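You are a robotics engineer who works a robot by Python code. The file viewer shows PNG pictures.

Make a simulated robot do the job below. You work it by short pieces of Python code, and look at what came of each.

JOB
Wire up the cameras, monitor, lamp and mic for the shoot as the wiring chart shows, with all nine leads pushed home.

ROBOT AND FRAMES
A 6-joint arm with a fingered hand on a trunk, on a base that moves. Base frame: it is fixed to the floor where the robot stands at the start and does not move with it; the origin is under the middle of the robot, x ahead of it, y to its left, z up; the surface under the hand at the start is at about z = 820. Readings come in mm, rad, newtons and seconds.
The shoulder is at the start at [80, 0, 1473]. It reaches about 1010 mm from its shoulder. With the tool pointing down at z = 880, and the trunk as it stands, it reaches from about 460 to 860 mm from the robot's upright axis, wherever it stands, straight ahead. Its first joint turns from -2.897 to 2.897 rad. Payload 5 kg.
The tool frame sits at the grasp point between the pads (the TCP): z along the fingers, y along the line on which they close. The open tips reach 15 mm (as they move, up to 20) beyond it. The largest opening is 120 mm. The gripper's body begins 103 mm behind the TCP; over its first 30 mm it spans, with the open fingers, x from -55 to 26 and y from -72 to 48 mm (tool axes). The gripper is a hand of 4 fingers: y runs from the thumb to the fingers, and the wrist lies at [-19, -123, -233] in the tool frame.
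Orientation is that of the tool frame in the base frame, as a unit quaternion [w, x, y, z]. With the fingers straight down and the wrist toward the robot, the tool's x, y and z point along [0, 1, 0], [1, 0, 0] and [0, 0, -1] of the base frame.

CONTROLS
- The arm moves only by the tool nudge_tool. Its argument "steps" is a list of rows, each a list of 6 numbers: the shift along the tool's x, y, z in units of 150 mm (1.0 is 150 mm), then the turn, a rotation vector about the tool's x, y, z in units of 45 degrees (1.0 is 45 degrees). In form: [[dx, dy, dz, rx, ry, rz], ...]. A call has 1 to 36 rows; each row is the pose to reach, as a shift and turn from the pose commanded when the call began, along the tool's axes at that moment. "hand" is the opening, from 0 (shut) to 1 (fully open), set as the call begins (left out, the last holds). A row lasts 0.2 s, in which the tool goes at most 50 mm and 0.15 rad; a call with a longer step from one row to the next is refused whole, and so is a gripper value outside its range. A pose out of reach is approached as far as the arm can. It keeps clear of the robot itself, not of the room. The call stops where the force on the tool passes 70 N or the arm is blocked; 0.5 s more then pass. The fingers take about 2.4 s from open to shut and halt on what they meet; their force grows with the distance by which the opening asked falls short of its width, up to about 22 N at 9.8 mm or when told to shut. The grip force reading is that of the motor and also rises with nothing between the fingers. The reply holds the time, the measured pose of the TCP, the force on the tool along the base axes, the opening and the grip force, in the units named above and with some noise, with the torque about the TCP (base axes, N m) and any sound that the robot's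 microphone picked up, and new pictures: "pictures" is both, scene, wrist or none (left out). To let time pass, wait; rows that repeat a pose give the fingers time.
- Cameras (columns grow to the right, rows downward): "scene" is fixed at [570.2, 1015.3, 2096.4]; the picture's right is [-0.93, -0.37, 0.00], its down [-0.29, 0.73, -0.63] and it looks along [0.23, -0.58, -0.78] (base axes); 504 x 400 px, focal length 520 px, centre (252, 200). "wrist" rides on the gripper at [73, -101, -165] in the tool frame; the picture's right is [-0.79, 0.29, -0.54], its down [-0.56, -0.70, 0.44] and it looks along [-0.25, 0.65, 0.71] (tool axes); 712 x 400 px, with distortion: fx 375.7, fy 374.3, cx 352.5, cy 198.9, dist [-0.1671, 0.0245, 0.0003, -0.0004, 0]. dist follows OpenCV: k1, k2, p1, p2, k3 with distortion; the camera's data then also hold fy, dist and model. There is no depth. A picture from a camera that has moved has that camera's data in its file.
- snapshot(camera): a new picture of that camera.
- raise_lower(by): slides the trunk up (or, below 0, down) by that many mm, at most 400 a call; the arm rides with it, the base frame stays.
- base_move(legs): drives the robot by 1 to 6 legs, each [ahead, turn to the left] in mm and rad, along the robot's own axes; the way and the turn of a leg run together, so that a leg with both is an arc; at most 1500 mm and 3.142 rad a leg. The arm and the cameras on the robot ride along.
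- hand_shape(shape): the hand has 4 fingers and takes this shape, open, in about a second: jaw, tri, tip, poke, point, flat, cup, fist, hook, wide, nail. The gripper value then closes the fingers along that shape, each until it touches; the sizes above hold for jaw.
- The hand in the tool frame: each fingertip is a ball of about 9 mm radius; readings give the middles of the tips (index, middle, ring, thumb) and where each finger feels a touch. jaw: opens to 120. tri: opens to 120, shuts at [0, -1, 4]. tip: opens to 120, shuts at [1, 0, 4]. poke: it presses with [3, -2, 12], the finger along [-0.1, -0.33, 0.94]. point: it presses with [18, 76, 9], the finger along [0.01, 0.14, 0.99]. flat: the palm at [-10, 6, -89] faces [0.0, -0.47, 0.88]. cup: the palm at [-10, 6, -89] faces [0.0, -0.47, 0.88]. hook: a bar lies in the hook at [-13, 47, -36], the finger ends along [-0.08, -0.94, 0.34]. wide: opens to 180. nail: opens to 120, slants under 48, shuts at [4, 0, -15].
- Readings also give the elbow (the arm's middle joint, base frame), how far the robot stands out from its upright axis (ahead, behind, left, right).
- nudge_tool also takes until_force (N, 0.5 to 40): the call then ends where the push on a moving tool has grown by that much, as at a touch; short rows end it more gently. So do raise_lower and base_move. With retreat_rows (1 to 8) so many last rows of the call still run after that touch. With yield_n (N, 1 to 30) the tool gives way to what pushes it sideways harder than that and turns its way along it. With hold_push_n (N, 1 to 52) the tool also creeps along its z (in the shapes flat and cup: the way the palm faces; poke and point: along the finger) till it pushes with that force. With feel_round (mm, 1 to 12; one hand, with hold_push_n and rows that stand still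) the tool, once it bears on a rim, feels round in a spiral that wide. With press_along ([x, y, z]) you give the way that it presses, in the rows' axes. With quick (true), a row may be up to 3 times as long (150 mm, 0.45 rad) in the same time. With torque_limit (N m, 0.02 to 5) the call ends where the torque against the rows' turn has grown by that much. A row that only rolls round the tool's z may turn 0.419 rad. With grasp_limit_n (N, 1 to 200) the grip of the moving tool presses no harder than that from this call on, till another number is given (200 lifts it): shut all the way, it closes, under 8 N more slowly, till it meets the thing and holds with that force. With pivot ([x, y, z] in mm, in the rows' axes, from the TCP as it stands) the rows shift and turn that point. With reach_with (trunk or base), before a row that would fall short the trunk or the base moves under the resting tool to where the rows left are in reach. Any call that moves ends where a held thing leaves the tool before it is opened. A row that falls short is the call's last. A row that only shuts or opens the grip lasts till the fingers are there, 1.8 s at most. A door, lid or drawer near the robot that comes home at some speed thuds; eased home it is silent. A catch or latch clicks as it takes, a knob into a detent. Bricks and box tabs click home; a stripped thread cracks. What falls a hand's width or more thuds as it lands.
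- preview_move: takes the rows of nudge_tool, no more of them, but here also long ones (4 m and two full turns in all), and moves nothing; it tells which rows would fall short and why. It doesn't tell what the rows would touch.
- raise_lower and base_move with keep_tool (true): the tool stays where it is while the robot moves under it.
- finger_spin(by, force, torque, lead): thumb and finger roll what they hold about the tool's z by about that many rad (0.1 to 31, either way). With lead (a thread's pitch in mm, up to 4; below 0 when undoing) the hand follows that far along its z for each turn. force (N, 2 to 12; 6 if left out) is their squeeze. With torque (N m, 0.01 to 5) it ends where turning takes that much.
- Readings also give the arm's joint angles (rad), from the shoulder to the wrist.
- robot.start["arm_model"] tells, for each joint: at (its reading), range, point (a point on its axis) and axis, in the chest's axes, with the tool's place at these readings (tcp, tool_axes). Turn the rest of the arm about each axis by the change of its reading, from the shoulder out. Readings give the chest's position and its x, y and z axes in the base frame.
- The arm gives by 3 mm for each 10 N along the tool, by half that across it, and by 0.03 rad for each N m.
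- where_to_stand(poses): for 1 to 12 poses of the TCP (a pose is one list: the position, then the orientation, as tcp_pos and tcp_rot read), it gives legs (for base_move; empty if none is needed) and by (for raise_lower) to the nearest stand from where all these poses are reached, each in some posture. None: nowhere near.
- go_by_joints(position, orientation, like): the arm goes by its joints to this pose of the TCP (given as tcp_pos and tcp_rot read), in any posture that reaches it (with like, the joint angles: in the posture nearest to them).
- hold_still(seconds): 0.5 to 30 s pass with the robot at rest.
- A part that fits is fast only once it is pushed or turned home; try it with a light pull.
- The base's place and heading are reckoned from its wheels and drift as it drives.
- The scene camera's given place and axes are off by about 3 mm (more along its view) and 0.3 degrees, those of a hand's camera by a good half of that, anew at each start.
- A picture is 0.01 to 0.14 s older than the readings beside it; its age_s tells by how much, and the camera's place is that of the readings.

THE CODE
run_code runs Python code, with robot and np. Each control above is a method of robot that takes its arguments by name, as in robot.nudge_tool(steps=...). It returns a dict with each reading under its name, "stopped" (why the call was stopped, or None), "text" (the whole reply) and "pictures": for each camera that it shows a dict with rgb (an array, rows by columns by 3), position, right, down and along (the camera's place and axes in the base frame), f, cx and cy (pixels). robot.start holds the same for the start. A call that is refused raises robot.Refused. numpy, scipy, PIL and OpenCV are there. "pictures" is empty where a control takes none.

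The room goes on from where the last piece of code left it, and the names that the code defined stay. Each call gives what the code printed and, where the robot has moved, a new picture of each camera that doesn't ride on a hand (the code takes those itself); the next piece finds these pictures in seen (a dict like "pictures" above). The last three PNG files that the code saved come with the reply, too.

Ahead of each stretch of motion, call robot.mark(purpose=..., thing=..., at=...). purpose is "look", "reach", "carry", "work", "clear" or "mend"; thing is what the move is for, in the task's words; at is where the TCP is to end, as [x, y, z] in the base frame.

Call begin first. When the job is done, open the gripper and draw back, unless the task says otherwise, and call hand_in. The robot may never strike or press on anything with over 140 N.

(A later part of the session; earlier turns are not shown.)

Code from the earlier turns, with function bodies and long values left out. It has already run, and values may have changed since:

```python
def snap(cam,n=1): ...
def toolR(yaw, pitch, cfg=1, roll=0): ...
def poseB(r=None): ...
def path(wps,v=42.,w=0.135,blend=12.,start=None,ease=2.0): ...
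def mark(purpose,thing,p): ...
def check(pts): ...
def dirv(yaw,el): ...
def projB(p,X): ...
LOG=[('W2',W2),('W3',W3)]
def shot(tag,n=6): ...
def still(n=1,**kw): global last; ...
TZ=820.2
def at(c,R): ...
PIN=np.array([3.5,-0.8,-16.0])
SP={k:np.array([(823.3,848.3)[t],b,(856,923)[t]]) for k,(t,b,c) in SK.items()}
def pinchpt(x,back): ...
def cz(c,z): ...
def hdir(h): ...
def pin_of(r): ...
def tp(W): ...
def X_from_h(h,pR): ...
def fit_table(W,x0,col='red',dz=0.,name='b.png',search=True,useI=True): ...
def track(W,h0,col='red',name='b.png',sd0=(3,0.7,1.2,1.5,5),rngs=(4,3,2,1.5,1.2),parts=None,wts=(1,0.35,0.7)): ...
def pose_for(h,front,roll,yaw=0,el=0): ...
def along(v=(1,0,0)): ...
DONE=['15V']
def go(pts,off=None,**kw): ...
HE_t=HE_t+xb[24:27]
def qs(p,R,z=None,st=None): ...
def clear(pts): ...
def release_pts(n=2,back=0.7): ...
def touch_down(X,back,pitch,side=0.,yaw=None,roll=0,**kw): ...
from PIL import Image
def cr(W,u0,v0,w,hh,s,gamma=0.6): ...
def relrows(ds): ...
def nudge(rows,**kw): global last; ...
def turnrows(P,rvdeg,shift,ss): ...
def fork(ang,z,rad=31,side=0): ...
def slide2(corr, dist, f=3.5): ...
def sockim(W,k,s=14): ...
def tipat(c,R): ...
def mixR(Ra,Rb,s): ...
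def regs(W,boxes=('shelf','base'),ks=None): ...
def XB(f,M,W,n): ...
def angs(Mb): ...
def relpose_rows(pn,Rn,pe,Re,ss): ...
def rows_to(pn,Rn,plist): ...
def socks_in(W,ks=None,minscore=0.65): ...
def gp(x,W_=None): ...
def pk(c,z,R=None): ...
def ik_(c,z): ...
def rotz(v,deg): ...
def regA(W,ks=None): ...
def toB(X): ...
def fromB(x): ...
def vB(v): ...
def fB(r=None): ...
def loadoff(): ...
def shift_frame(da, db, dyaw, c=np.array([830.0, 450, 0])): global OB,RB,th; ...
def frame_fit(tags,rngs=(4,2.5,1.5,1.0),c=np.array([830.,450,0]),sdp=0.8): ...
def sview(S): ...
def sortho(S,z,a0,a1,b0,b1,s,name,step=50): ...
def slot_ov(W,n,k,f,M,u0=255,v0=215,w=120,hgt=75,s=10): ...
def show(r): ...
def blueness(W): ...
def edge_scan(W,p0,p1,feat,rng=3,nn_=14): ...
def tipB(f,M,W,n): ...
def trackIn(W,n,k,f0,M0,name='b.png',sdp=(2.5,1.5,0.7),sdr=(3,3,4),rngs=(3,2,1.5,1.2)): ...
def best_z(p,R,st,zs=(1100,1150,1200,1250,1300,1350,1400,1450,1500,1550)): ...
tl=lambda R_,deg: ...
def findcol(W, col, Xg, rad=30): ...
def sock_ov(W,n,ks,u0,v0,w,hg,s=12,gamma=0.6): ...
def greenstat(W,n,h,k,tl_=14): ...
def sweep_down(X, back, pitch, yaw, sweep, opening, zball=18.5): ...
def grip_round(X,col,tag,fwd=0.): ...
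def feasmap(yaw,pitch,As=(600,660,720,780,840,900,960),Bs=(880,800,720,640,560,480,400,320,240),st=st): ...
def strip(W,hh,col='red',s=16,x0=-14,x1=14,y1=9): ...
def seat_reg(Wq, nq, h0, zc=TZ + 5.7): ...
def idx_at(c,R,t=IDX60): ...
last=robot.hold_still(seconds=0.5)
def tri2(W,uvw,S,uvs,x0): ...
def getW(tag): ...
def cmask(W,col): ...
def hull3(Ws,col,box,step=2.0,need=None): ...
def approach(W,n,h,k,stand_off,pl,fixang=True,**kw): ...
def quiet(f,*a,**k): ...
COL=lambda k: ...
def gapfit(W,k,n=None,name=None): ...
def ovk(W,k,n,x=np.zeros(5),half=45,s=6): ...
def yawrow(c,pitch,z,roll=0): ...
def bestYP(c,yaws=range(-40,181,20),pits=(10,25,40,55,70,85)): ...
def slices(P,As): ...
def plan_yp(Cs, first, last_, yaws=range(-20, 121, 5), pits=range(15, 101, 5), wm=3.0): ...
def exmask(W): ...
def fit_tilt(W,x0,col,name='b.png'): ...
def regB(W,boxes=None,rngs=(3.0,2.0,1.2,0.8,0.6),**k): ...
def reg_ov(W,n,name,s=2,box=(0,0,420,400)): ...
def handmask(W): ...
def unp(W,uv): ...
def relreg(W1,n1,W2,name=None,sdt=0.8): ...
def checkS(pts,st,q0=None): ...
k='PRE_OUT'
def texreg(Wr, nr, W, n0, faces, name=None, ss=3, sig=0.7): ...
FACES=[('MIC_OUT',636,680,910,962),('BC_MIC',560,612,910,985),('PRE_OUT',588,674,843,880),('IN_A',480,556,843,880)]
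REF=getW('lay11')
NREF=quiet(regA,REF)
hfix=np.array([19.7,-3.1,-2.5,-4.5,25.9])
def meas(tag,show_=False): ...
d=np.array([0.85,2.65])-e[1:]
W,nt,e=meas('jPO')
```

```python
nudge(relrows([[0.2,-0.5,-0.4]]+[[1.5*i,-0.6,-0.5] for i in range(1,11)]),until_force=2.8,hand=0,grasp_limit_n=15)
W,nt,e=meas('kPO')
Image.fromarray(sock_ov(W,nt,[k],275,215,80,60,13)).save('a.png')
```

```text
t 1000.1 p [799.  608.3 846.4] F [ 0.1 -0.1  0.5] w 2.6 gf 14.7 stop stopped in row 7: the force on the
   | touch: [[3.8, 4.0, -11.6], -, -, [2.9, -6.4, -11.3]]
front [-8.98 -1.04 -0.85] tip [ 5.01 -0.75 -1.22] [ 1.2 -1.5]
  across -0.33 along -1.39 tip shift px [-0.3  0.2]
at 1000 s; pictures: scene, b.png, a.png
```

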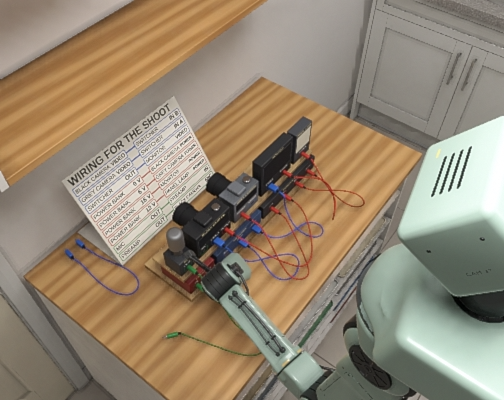

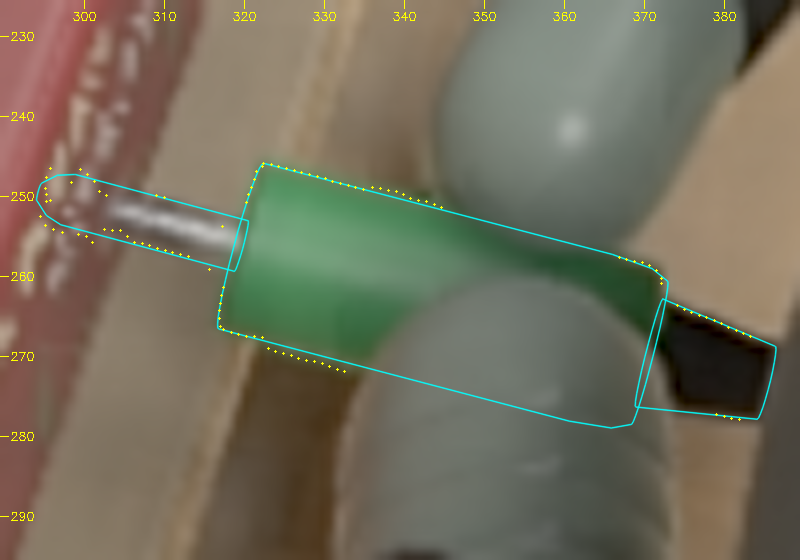

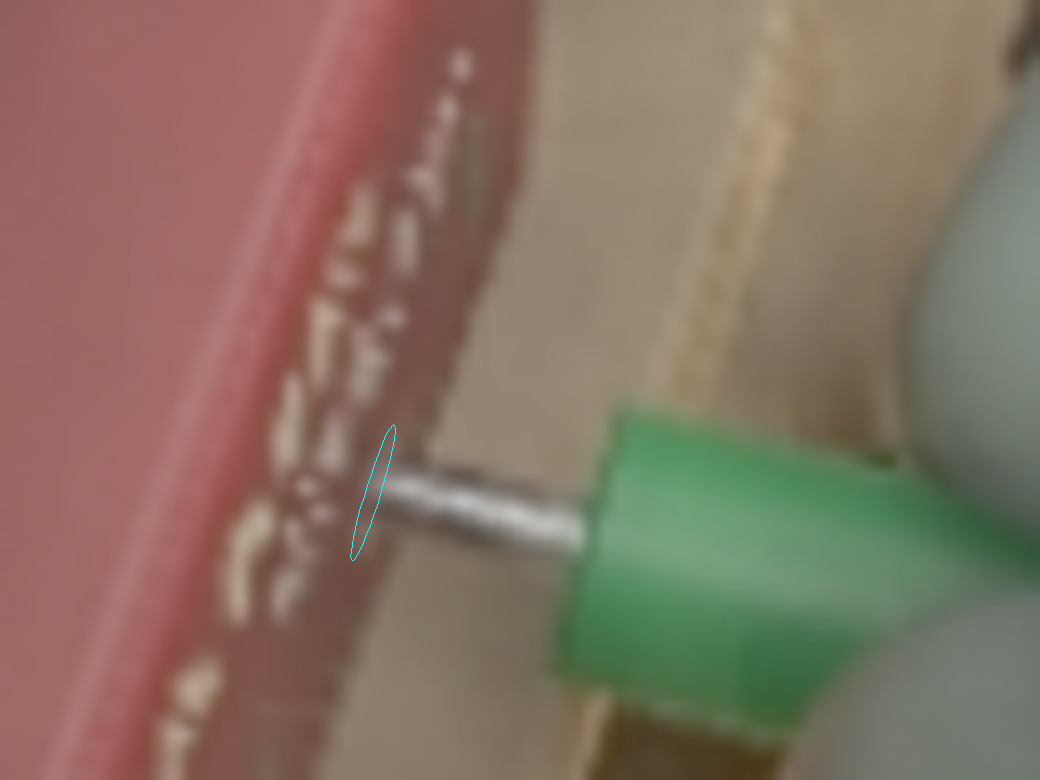

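```python
still(11,hand=0,grasp_limit_n=20,hold_push_n=17,press_along=along())
W=shot('lPO',12); n=quiet(regA,W); nt=texreg(REF,NREF,W,n,FACES[:3])
Image.fromarray(sock_ov(W,nt,[k],295,220,100,70,11)).save('a.png')
S=snap('scene',10); sortho(S,TZ+4,550,900,560,940,2.6,'b.png')
```

```text
t 1002.5 p [808.9 607.3 846.8] F [-15.8   2.6   1.2] w 1.6 gf 19.8 stop 
   | mean F [-10.5   1.5   1.4]
   | touch: [[2.1, 5.2, -7.8], -, -, [-0.8, -5.9, -10.2]]
tex [-0.4  1.7 -1.2 -0.4  4.5  1.7] sd [0.02 0.06 0.04 0.53 0.26 0.21] ncc [0.99, 0.95, 0.8] [6533, 3625, 111]
at 1003 s; pictures: scene, a.png, b.png
```

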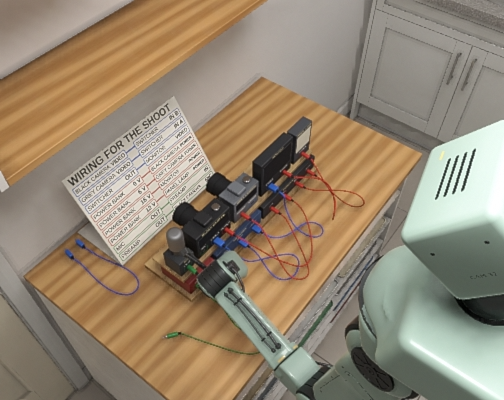

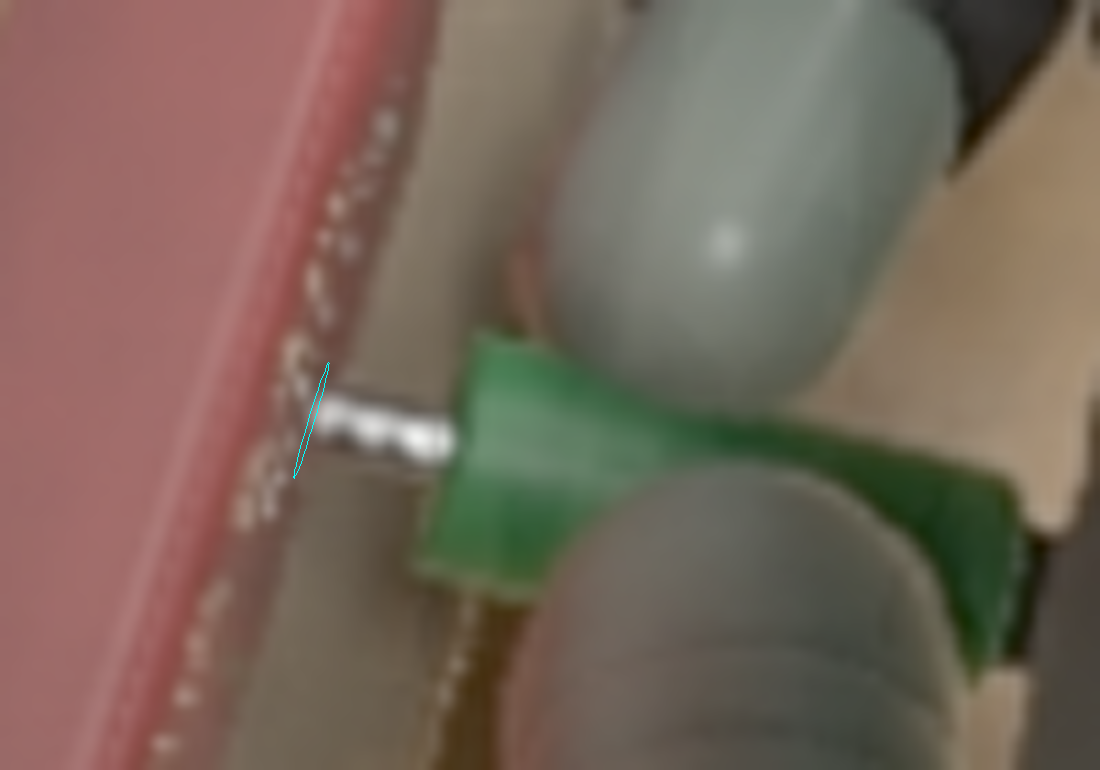

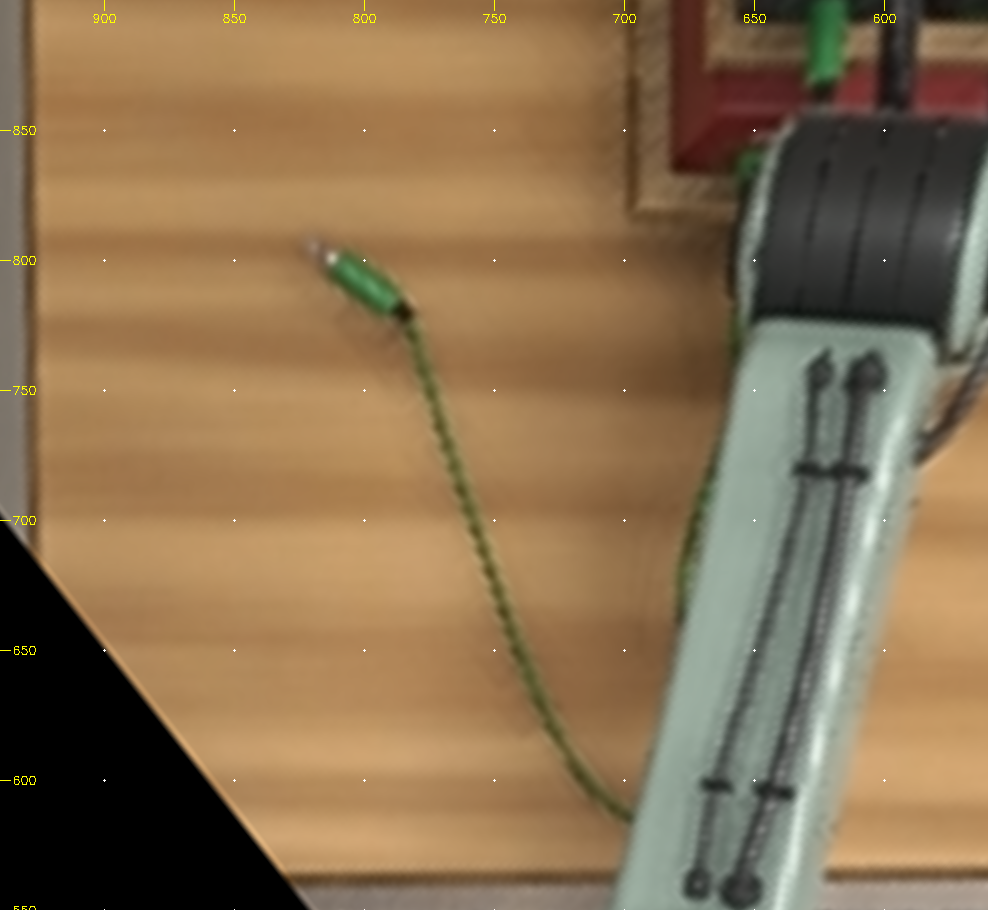

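```python
nudge(relrows([[0,0.6,0.3]]+[[0,1.3,0.6]]*5),hand=0,grasp_limit_n=22,hold_push_n=19,press_along=along())
W=shot('mPO',12); n=quiet(regA,W)
Image.fromarray(sock_ov(W,n,[k],295,220,100,70,11)).save('a.png')
```

```text
t 1004.2 p [813.7 609.6 847.2] F [-10.1  -0.8   2.6] w 1.2 gf 22.0 stop 
   | mean F [-16.3  -0.1   0.8]
   | touch: [[3.1, 3.9, -8.8], -, -, [-0.7, -6.3, -9.7]]
at 1004 s; pictures: scene, a.png
```

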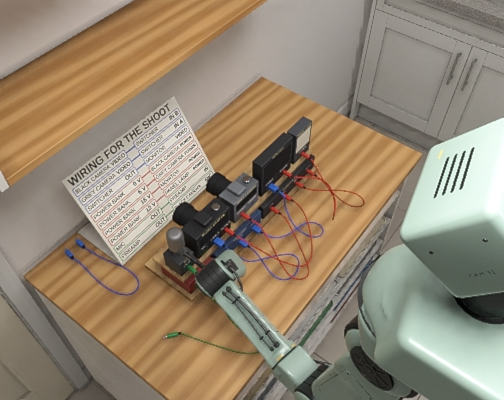

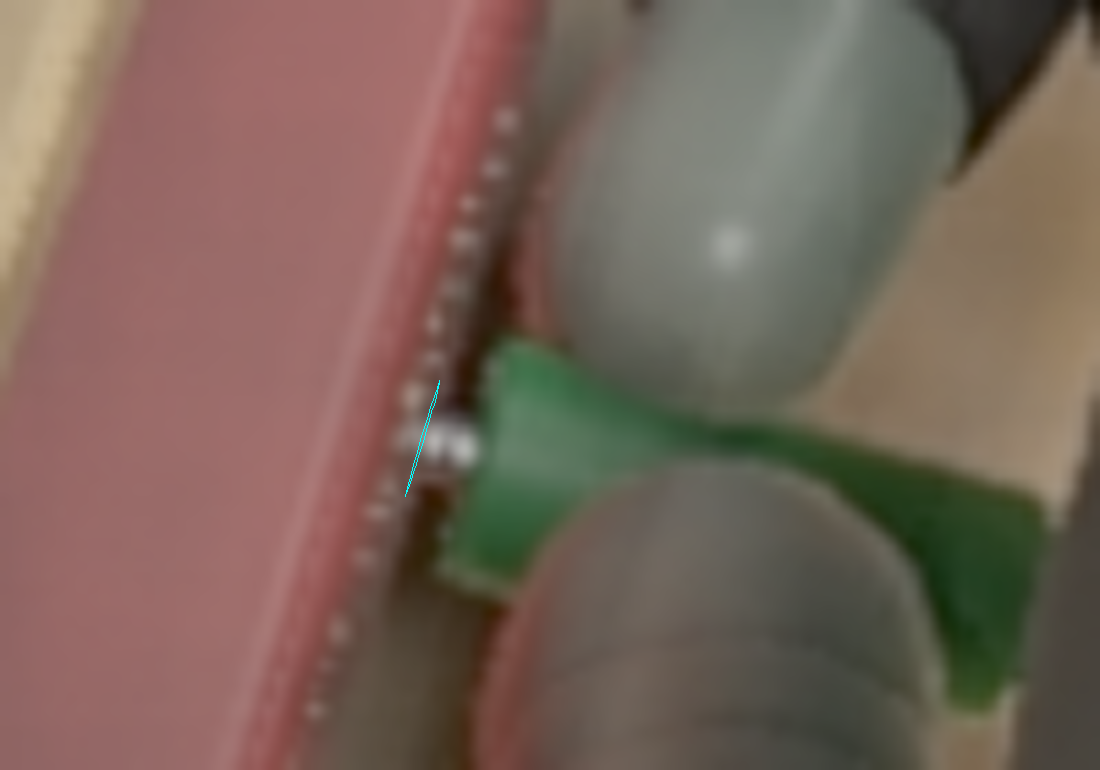

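```python
nudge(relrows([[0,0,0.4]]*5),hand=0,grasp_limit_n=22,hold_push_n=17,press_along=along())
W=shot('nPO',12); n=quiet(regA,W)
Image.fromarray(sock_ov(W,n,[k],295,220,100,70,11)).save('a.png')
```

```text
t 1005.5 p [816.8 610.1 848.1] F [-16.4  -0.5   2. ] w 1.2 gf 22.0 stop 
   | mean F [-13.8   0.3   1. ]
   | touch: [[2.4, 4.8, -8.2], -, -, [0.1, -6.4, -9.6]]
   | heard: snap
at 1006 s; pictures: scene, a.png
```

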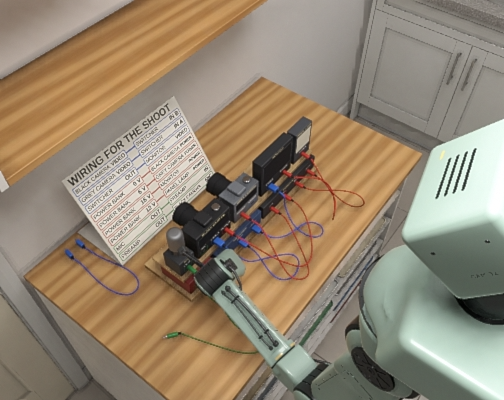

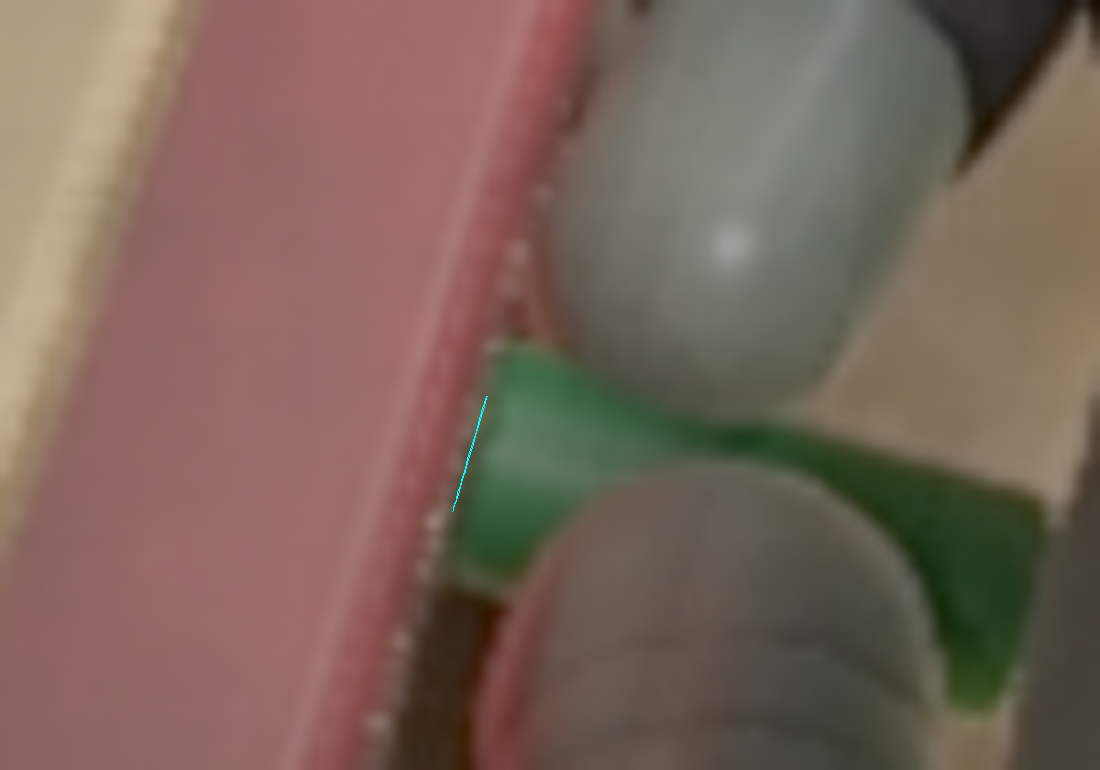

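```python
DONE.append('PRE_OUT')
p0,R0,rel=release_pts(2,1.0)
rel=[(p0+[0,-0.5,0.5],R0),(p0+[-1.5,-1.5,2],R0)]
pts=path([(p0+[-11,-4,22],R0),(p0+[-34,-12,52],R0),(p0+[-58,-12,100],R0)],v=15,w=0.1,blend=8,start=rel[-1])
mark('clear','green lead in preamp out',pts[-1][0])
go(rel+pts,off=loadoff(),hand=18/120)
W=shot('relPO',4); Image.fromarray(W['rgb']).save('a.png')
S=snap('scene',10); sortho(S,TZ+5.5,740,860,750,870,7,'b.png',step=20)
```

```text
t 1008.2 p [757.1 597.7 946.5] F [ 0.4 -0.2  0.7] w 19.1 gf 0.1 stop
at 1008 s; pictures: scene, a.png, b.png
```

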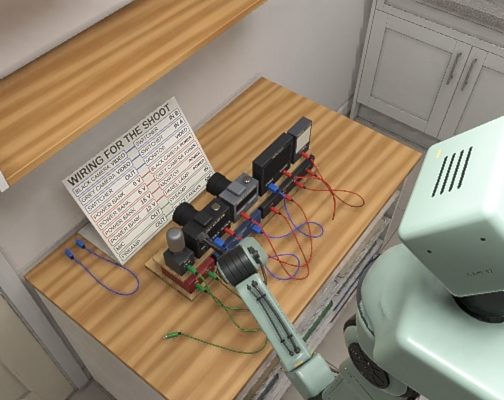

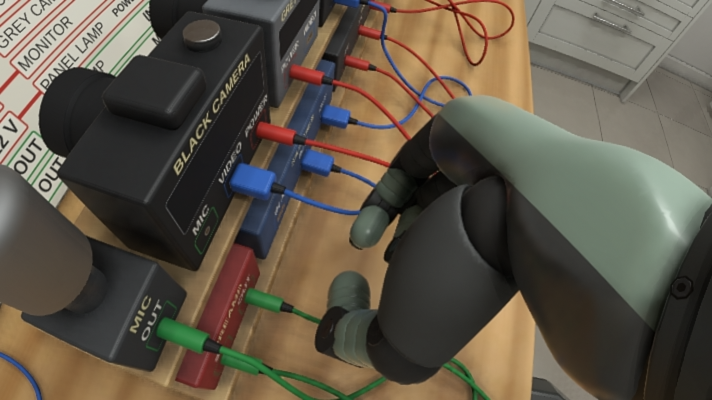

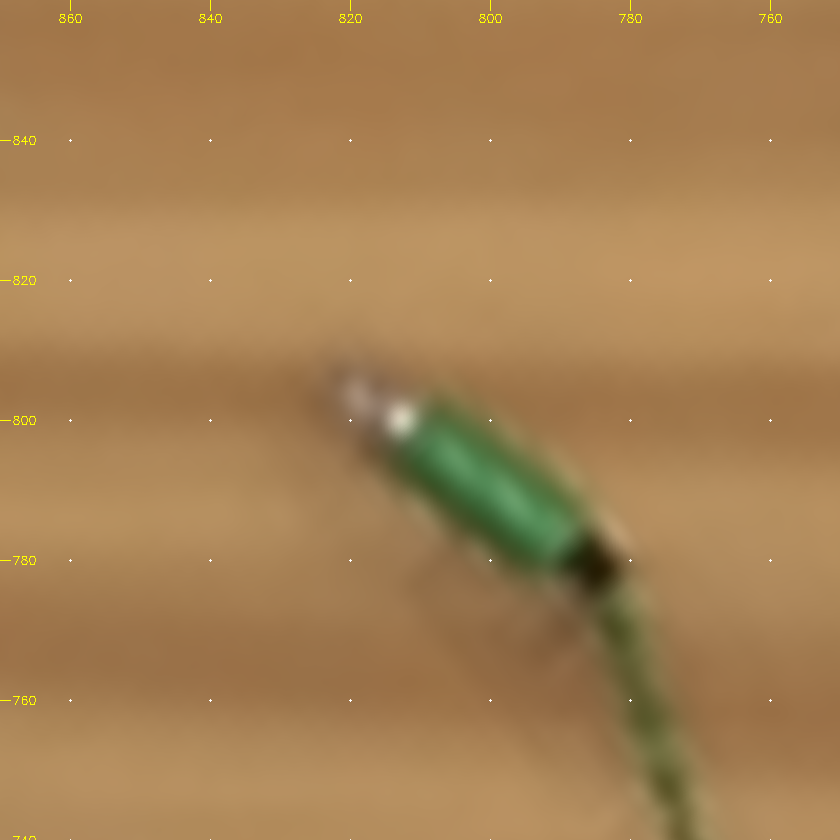

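```python
X=np.array([798.5,808,TZ+5.5,54,0]); c=pinchpt(X,20.5); Rg_=toolR(49,24)
wps=[at([748,690,965],toolR(18,24,1,5)),at([770,775,915],toolR(42,24)),at(cz(c,TZ+60),Rg_),at(cz(c,TZ+32),Rg_)]
pts=path(wps,v=32,w=0.125,blend=9); check(pts); clear(pts)
mark('reach','green lead (free plug)',at(cz(c,TZ+9),Rg_)[0])
go(pts,hand=21/120)
W=shot('hovG2t',8); Image.fromarray(W['rgb']).save('a.png')
X=fit_table(W,[798,806,54],'green')
```

```text
n 10 qmin [-0.05 -0.17  1.84 -0.41 -1.6   0.96] qmax [ 0.22 -0.02  2.17 -0.22 -0.97  1.43] nan 0 maxstep 0.1
clearance cam, wrist, body [144. 199.  60.] at rows [0 9 9]
t 1010.8 p [789.2 791.8 837.8] F [0.1 0.6 0.3] w 19.8 gf 0.2 stop 
table [797.6 805.5 825.7  54.7   0. ] res 0.13 n 82
at 1011 s; pictures: scene, a.png, b.png
```

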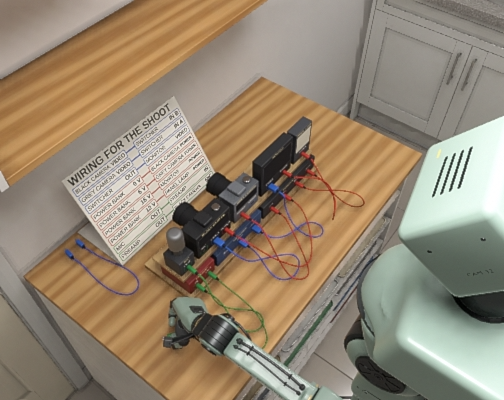

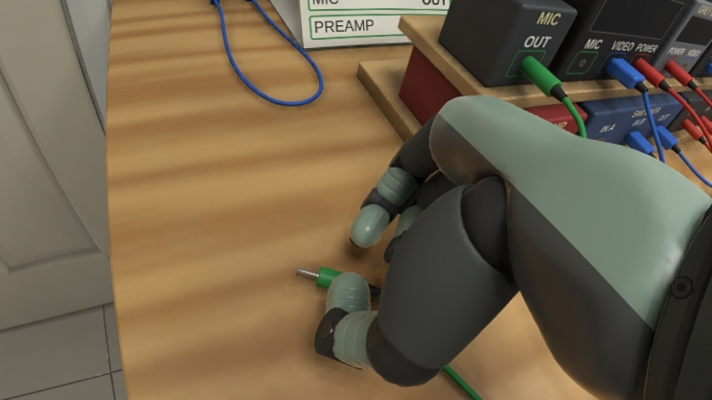

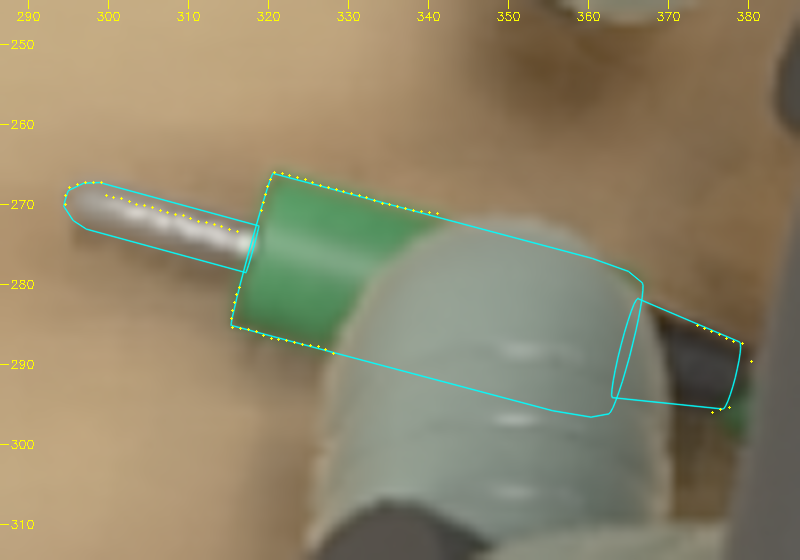

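```python
touch_down(X,22,24,0,X[3]-5)
h0=grip_round(X,'green','gG2t')
Wq=LOG[-1][1]; nq=regA(Wq); h1=seat_reg(Wq,nq,h0,zc=TZ+5.7); pin=pin_of(last); s=(pin-h1[:3])@hdir(h1); print(h1.round(1),(h1[:3]+s*hdir(h1)-pin).round(1))
```

```text
t 1012.8 p [785.3 792.9 816.2] F [-0.2  0.2  0.4] w 20.4 gf 0.0 stop stopped in row 7: the force on the
pinch [783.6 789.8 831.7] aim [784.9 787.6 825.7] tips z [10.7, 12.2]
t 1014.7 p [785.4 791.  813.7] F [-1.   0.2  3.2] w 5.1 gf 5.4 stop 
   | mean F [-1.1 -0.7  3.3]
   | touch: [[4.1, 3.2, -12.5], -, -, [1.6, -8.9, -11.6]]
t 1015.6 p [785.3 791.3 813.4] F [-0.2  1.3  3.9] w 5.0 gf 15.2 stop 
   | mean F [-0.7 -0.3  2.9]
   | touch: [[4.7, 2.8, -13.5], -, -, [3.6, -7.4, -11.8]]
table [793.3 807.7 826.2  55.1   0. ] res 0.09 n 106
h [21.3 -4.6 -4.5 -5.4 24. ] back 20.0 axis-pin [-1.7 -0.4  3.7]
reg [ 0.4  0.4 -0.1 -0.9  0.4  0.4] sd [0.35 0.44 0.25] 0.27 242 [('BC_MIC', [0.1, -0.0])]
[21.3 -4.4 -4.3 -5.4 23.9] [-1.8 -0.2  4. ]
at 1016 s; pictures: scene, b.png, a.png
```

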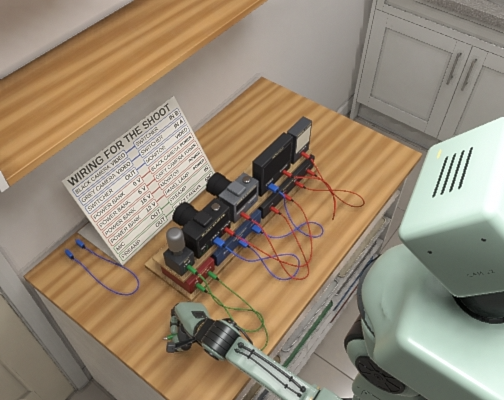

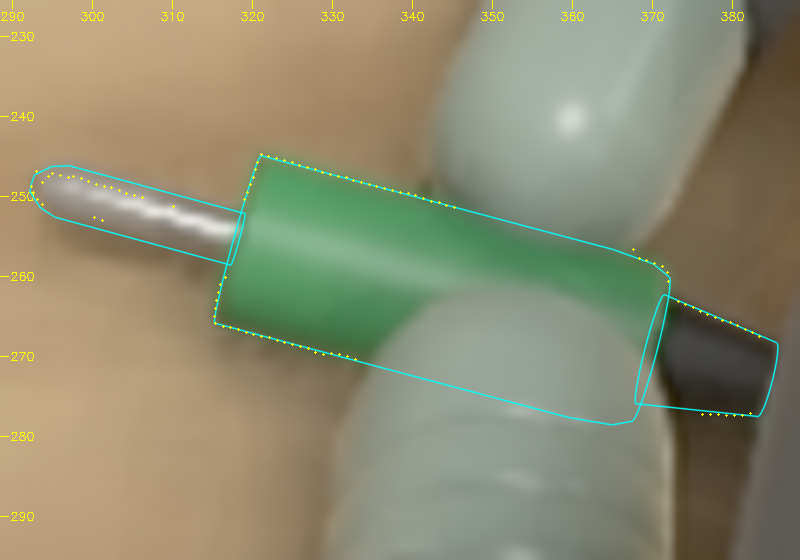

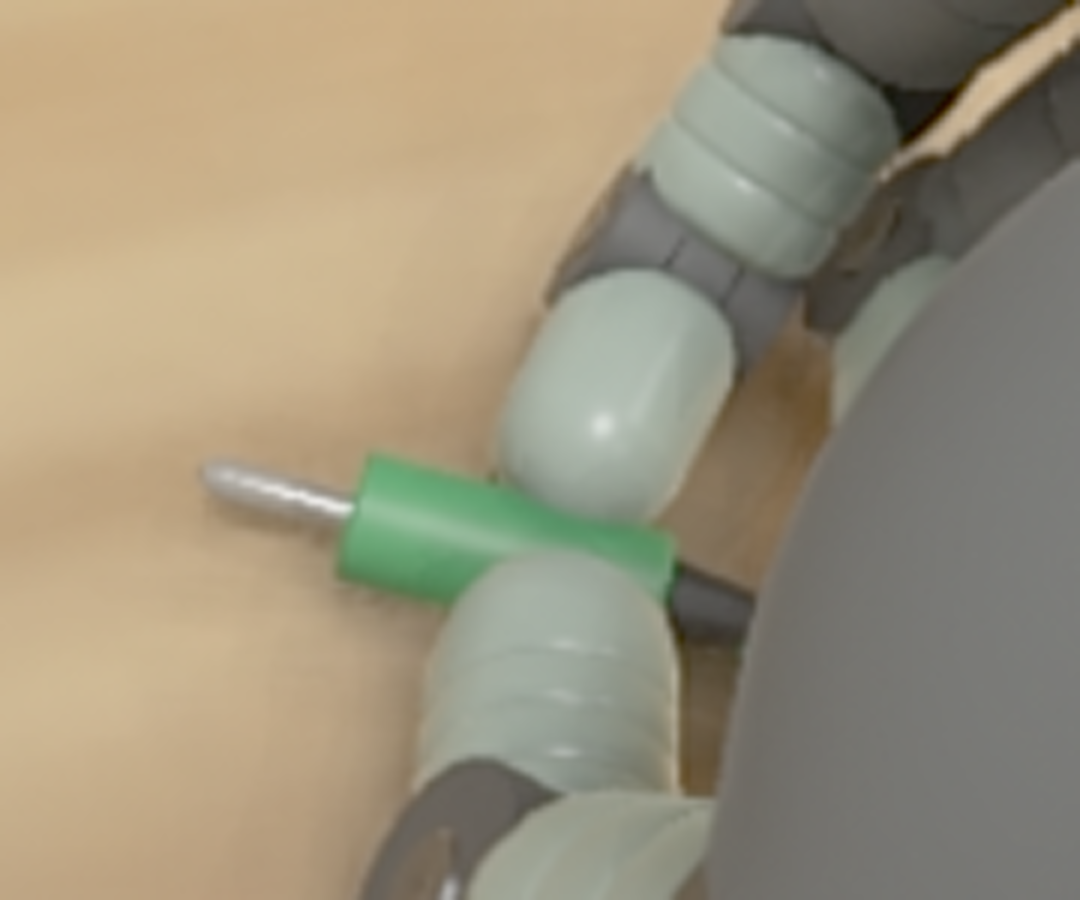

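```python
import inspect
S=snap('scene',6)
Image.fromarray(np.clip(S['f32'],0,255).astype(np.uint8)).resize((1008,800),Image.BICUBIC).save('a.png')
sortho(S,TZ+3,540,1260,200,950,1.3,'b.png')
W=snap('wrist',4)
Image.fromarray(np.clip(W['f32'],0,255).astype(np.uint8)).resize((1424,800),Image.BICUBIC).save('c.png')
print(poseB(), FACES, hfix if 'hfix' in globals() else None)
```

```text
(array([785.297, 791.346, 813.4  ]), array([[ 0.592,  0.763,  0.262],
       [ 0.696, -0.647,  0.312],
       [ 0.407, -0.002, -0.913]])) [('MIC_OUT', 636, 680, 910, 962), ('BC_MIC', 560, 612, 910, 985), ('PRE_OUT', 588, 674, 843, 880), ('IN_A', 480, 556, 843, 880)] [19.7 -3.1 -2.5 -4.5 25.9]
at 1016 s; pictures: a.png, b.png, c.png
```

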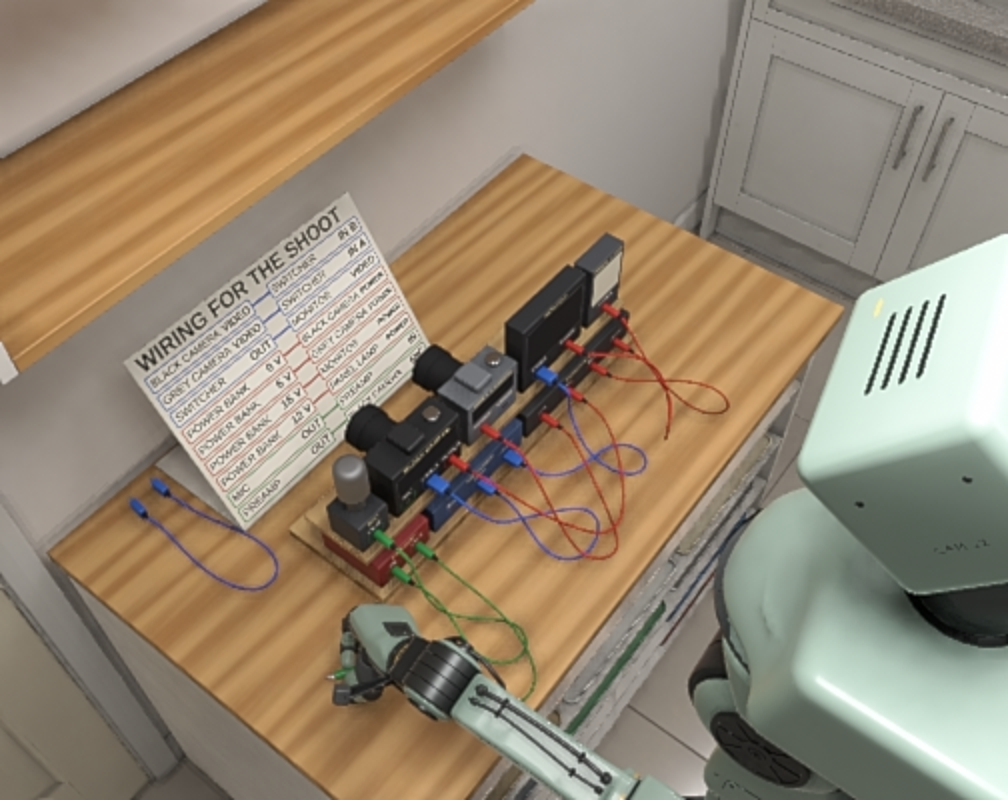

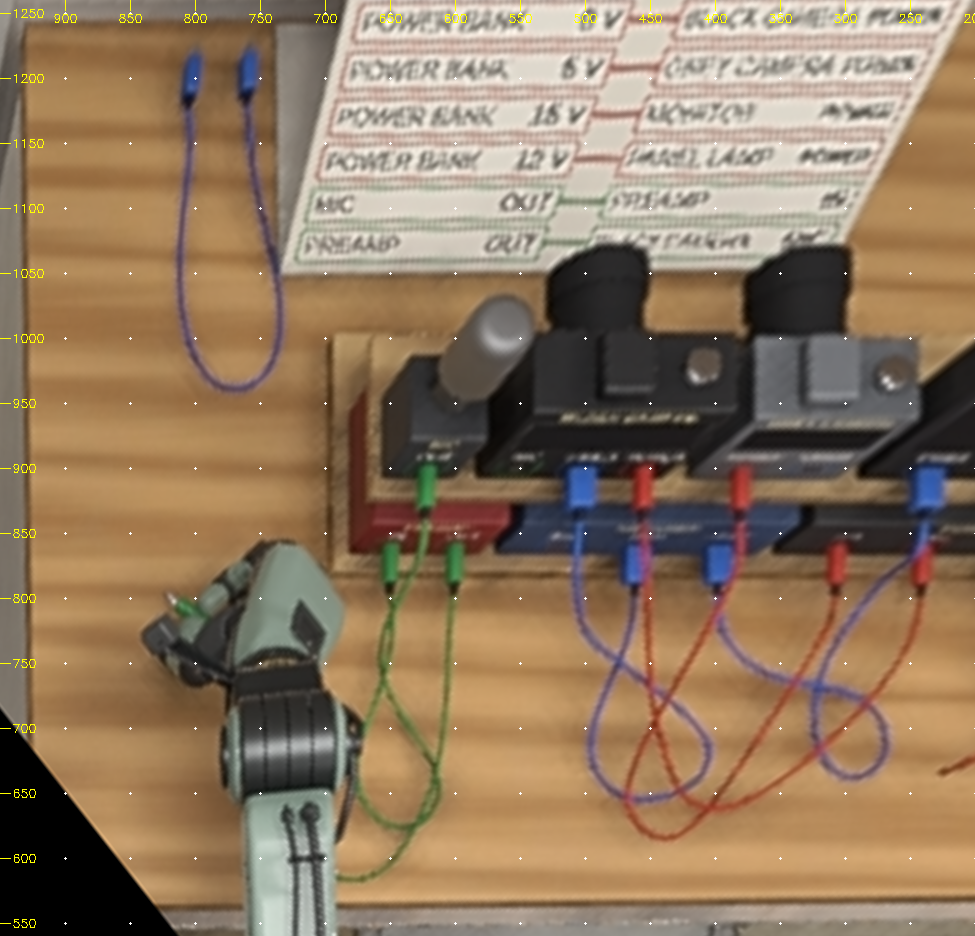

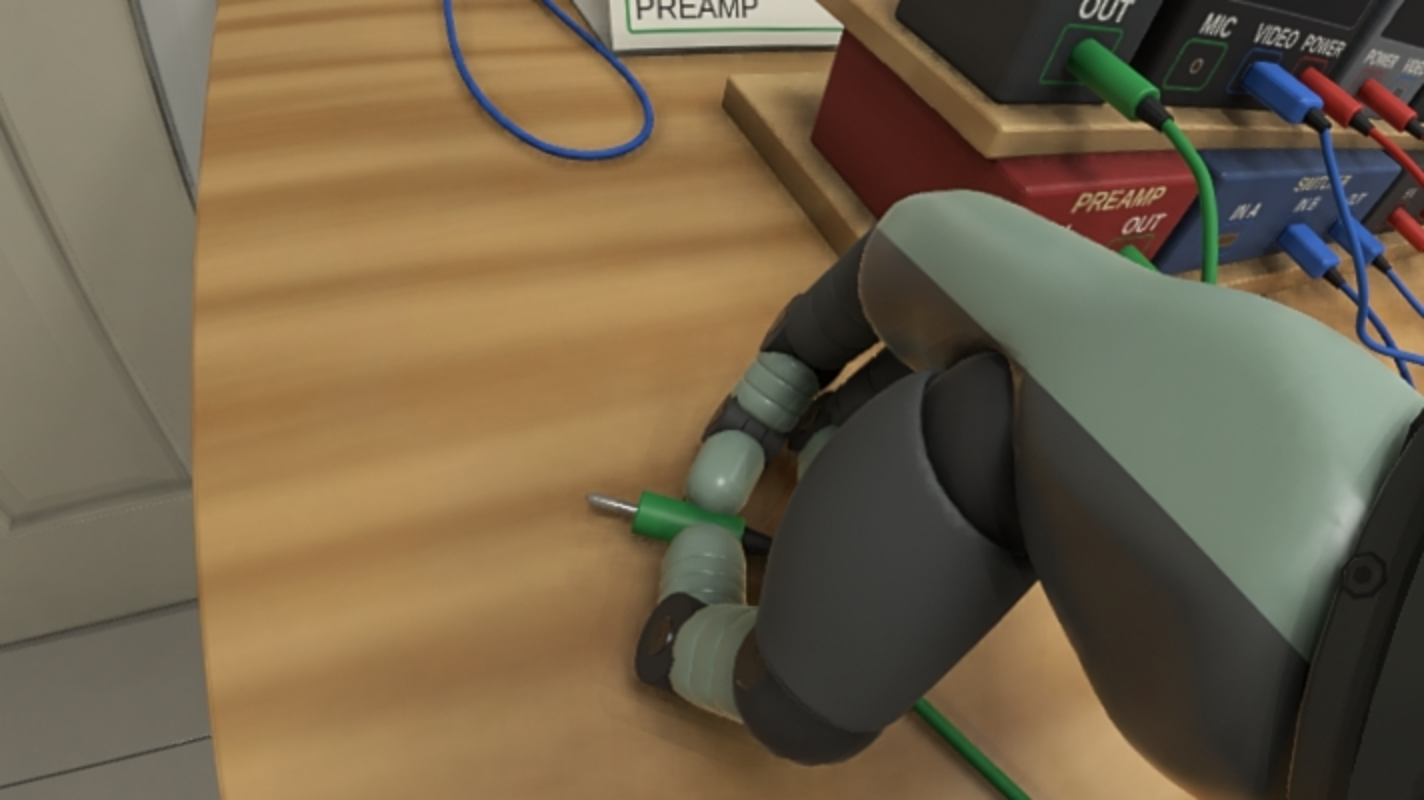

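```python
for t,w in LOG[-75:]:
    p,R=tp(w); pin=p+R@PIN
    print(t,pin.round(0),'roll',round(np.degrees(np.arcsin(-R[2,1])),1),'pitch',round(np.degrees(np.arccos(-R[2,2])),1),w['r']['shape'],w['r']['width'])
```

```text
ring3 [ 601.  446. 1049.] roll -0.0 pitch 23.5 nail 0.0
ring4 [ 769.  263. 1088.] roll 0.1 pitch 23.9 nail 0.0
ring5 [ 769.  263. 1088.] roll 0.1 pitch 23.9 nail 0.0
lay1 [712. 322. 969.] roll 0.0 pitch 23.9 nail 0.0
lay2 [712. 322. 969.] roll 0.0 pitch 23.9 nail 0.0
lay3 [ 738.  249. 1071.] roll -0.0 pitch 23.9 nail 0.0
lay4 [ 720.  410. 1056.] roll 0.1 pitch 24.1 nail 0.0
lay5 [ 720.  410. 1056.] roll 0.1 pitch 24.1 nail 0.0
lay6 [679. 575. 979.] roll -0.0 pitch 24.1 nail 0.0
lay7 [679. 575. 979.] roll -0.0 pitch 24.1 nail 0.0
lay8 [743. 595. 938.] roll 0.2 pitch 23.7 nail 0.0
lay9 [743. 595. 938.] roll 0.2 pitch 23.7 nail 0.0
lay10 [771. 606. 882.] roll 0.2 pitch 24.3 nail 0.0
lay11 [769. 607. 865.] roll 0.3 pitch 24.3 nail 35.4
hov [631. 478. 853.] roll -0.3 pitch 24.4 nail 20.8
g5V [628. 473. 830.] roll 0.3 pitch 23.8 nail 4.9
a5V [781. 324. 857.] roll -0.0 pitch 23.7 nail 2.0
b5V [790. 321. 864.] roll 0.1 pitch 25.7 nail 2.5
c5V [792. 322. 861.] roll 0.1 pitch 25.7 nail 2.5
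d5V [799. 322. 865.] roll -0.0 pitch 25.8 nail 1.8
e5V [808. 323. 861.] roll 0.2 pitch 25.6 nail 1.2
f5V [810. 322. 863.] roll 0.2 pitch 25.5 nail 1.5
rel5V [755. 356. 938.] roll 0.0 pitch 25.7 nail 22.5
hovR2 [631. 731. 852.] roll -0.2 pitch 22.1 nail 22.3
gR2 [634. 725. 830.] roll 0.1 pitch 22.0 nail 4.5
liftR2 [ 770.  796. 1130.] roll -0.3 pitch 42.1 nail 1.9
liftR2b [ 776.  776. 1301.] roll -0.1 pitch 71.9 nail 1.7
hangR2 [ 718.  592. 1345.] roll -0.0 pitch 80.4 nail 2.1
layR2 [ 669.  272. 1110.] roll -0.1 pitch 40.1 nail 1.9
pre9V [738. 262. 954.] roll -0.3 pitch 18.2 nail 2.0
pre9Vb [738. 262. 954.] roll -0.3 pitch 18.2 nail 2.0
reseat1 [764. 256. 834.] roll 0.3 pitch 15.0 nail 1.9
reseat2 [767. 257. 831.] roll -0.0 pitch 25.0 nail 15.7
gR2b [766. 257. 831.] roll 0.1 pitch 25.2 nail 4.0
a9V [781. 260. 862.] roll -0.1 pitch 25.0 nail 2.3
b9V [789. 260. 863.] roll -0.1 pitch 25.1 nail 2.3
c9V [796. 259. 864.] roll -0.1 pitch 25.0 nail 1.0
c9Vb [796. 259. 864.] roll -0.1 pitch 25.0 nail 1.0
d9V [798. 258. 864.] roll -0.1 pitch 25.1 nail 0.7
e9V [807. 259. 864.] roll -0.1 pitch 25.2 nail 0.7
f9V [808. 259. 865.] roll 0.0 pitch 25.2 nail 0.8
rel9V [743. 268. 959.] roll -0.1 pitch 25.1 nail 23.6
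hovR2t [675. 536. 855.] roll 0.0 pitch 23.9 nail 23.6
gR2t [675. 534. 831.] roll -0.0 pitch 23.9 nail 4.2
aBP [804. 501. 928.] roll 12.4 pitch 25.7 nail 2.5
bBP [819. 502. 930.] roll 12.4 pitch 25.8 nail 2.5
cBP [825. 500. 930.] roll 12.4 pitch 25.7 nail 2.9
dBP [835. 500. 932.] roll 12.4 pitch 25.8 nail 2.5
relBP [786. 499. 982.] roll 12.4 pitch 25.9 nail 18.5
hovG2 [715. 745. 874.] roll 0.1 pitch 24.0 nail 20.8
hovG2b [713. 741. 843.] roll -0.0 pitch 23.9 nail 20.8
hovG2c [713. 740. 834.] roll -0.1 pitch 23.9 nail 20.8
gG2 [714. 740. 831.] roll 0.0 pitch 23.8 nail 4.3
layG2 [ 705.  565. 1109.] roll 0.1 pitch 34.8 nail 2.7
preG2 [767. 586. 846.] roll -0.1 pitch 19.0 nail 2.3
preG2b [767. 586. 846.] roll -0.1 pitch 19.0 nail 2.3
reseatG [769. 587. 832.] roll -0.0 pitch 25.5 nail 13.8
gG2b [770. 587. 831.] roll 0.3 pitch 24.8 nail 5.2
aPO [775. 609. 860.] roll 10.8 pitch 25.9 nail 4.8
bPO [785. 608. 865.] roll 10.8 pitch 25.8 nail 3.3
cPO [790. 608. 863.] roll 10.8 pitch 25.8 nail 3.0
dPO [789. 608. 864.] roll 10.8 pitch 25.8 nail 2.9
ePO [790. 607. 865.] roll 10.8 pitch 25.9 nail 2.9
fPO [790. 607. 868.] roll 10.8 pitch 25.8 nail 2.9
gPO [789. 606. 867.] roll 10.8 pitch 25.8 nail 2.9
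hPO [788. 607. 866.] roll 10.8 pitch 25.8 nail 2.9
iPO [791. 609. 865.] roll 10.8 pitch 25.8 nail 2.9
jPO [789. 607. 863.] roll 10.8 pitch 25.8 nail 2.9
kPO [796. 606. 862.] roll 10.8 pitch 25.8 nail 2.6
lPO [806. 605. 863.] roll 10.8 pitch 25.7 nail 1.6
mPO [810. 608. 863.] roll 10.8 pitch 25.9 nail 1.2
nPO [813. 608. 864.] roll 10.8 pitch 25.8 nail 1.2
relPO [754. 596. 962.] roll 10.8 pitch 26.1 nail 19.1
hovG2t [787. 790. 854.] roll 0.2 pitch 23.9 nail 19.8
gG2t [783. 789. 829.] roll 0.2 pitch 24.0 nail 5.0
at 1016 s; pictures: none, as the robot has not moved
```

```python
Image.fromarray(cr(getW('dBP'),150,80,400,320,3,0.6)).save('a.png')
Image.fromarray(cr(getW('nPO'),150,80,400,320,3,0.6)).save('b.png')
k='BC_MIC'
for roll in (0,-6,-12):
    pS,RS=pose_for(h0,SP[k]+[0,0,0],roll)
    print(roll,pS.round(1)); clear([(pS,RS)]); print(qs(pS,RS))
    for nm,t in dict(idxDIP=[8,38,-32],idxPIP=[8,52,-62],thIP=[2,-42,-27],thMCP=[0,-55,-60],mid=[-12,-2,-68.7]).items(): print('   ',nm,(pS+RS@np.array(t)-SP[k]).round(0))
    print('   cam',(pS+RS@np.array(HE_t)).round(0))
```

```text
0 [831.  589.7 911. ]
clearance cam, wrist, body [ 64. 106.  33.] at rows [0 0 0]
(array([ 0.12,  0.14,  1.73, -0.64, -1.47,  1.63]), np.float64(0.54))
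    idxDIP [-27. -40.  20.]
    idxPIP [-41. -53.  47.]
    thIP [-23.  40.  13.]
    thMCP [-37.  54.  42.]
    mid [-57.   3.  45.]
   cam [ 839.  696. 1094.]
-6 [831.  588.4 911.3]
clearance cam, wrist, body [ 59. 103.  32.] at rows [0 0 0]
(array([ 0.08,  0.13,  1.7 , -0.76, -1.44,  1.67]), np.float64(0.57))
    idxDIP [-27. -38.  24.]
    idxPIP [-41. -48.  52.]
    thIP [-23.  41.   8.]
    thMCP [-37.  58.  36.]
    mid [-57.   7.  45.]
   cam [ 839.  713. 1082.]
-12 [831.  587.1 911.8]
clearance cam, wrist, body [ 59. 102.  32.] at rows [0 0 0]
(array([ 0.04,  0.13,  1.66, -0.88, -1.42,  1.72]), np.float64(0.59))
    idxDIP [-27. -35.  28.]
    idxPIP [-41. -42.  57.]
    thIP [-23.  42.   4.]
    thMCP [-37.  62.  30.]
    mid [-57.  12.  44.]
   cam [ 839.  729. 1069.]
at 1016 s; pictures: a.png, b.png
```

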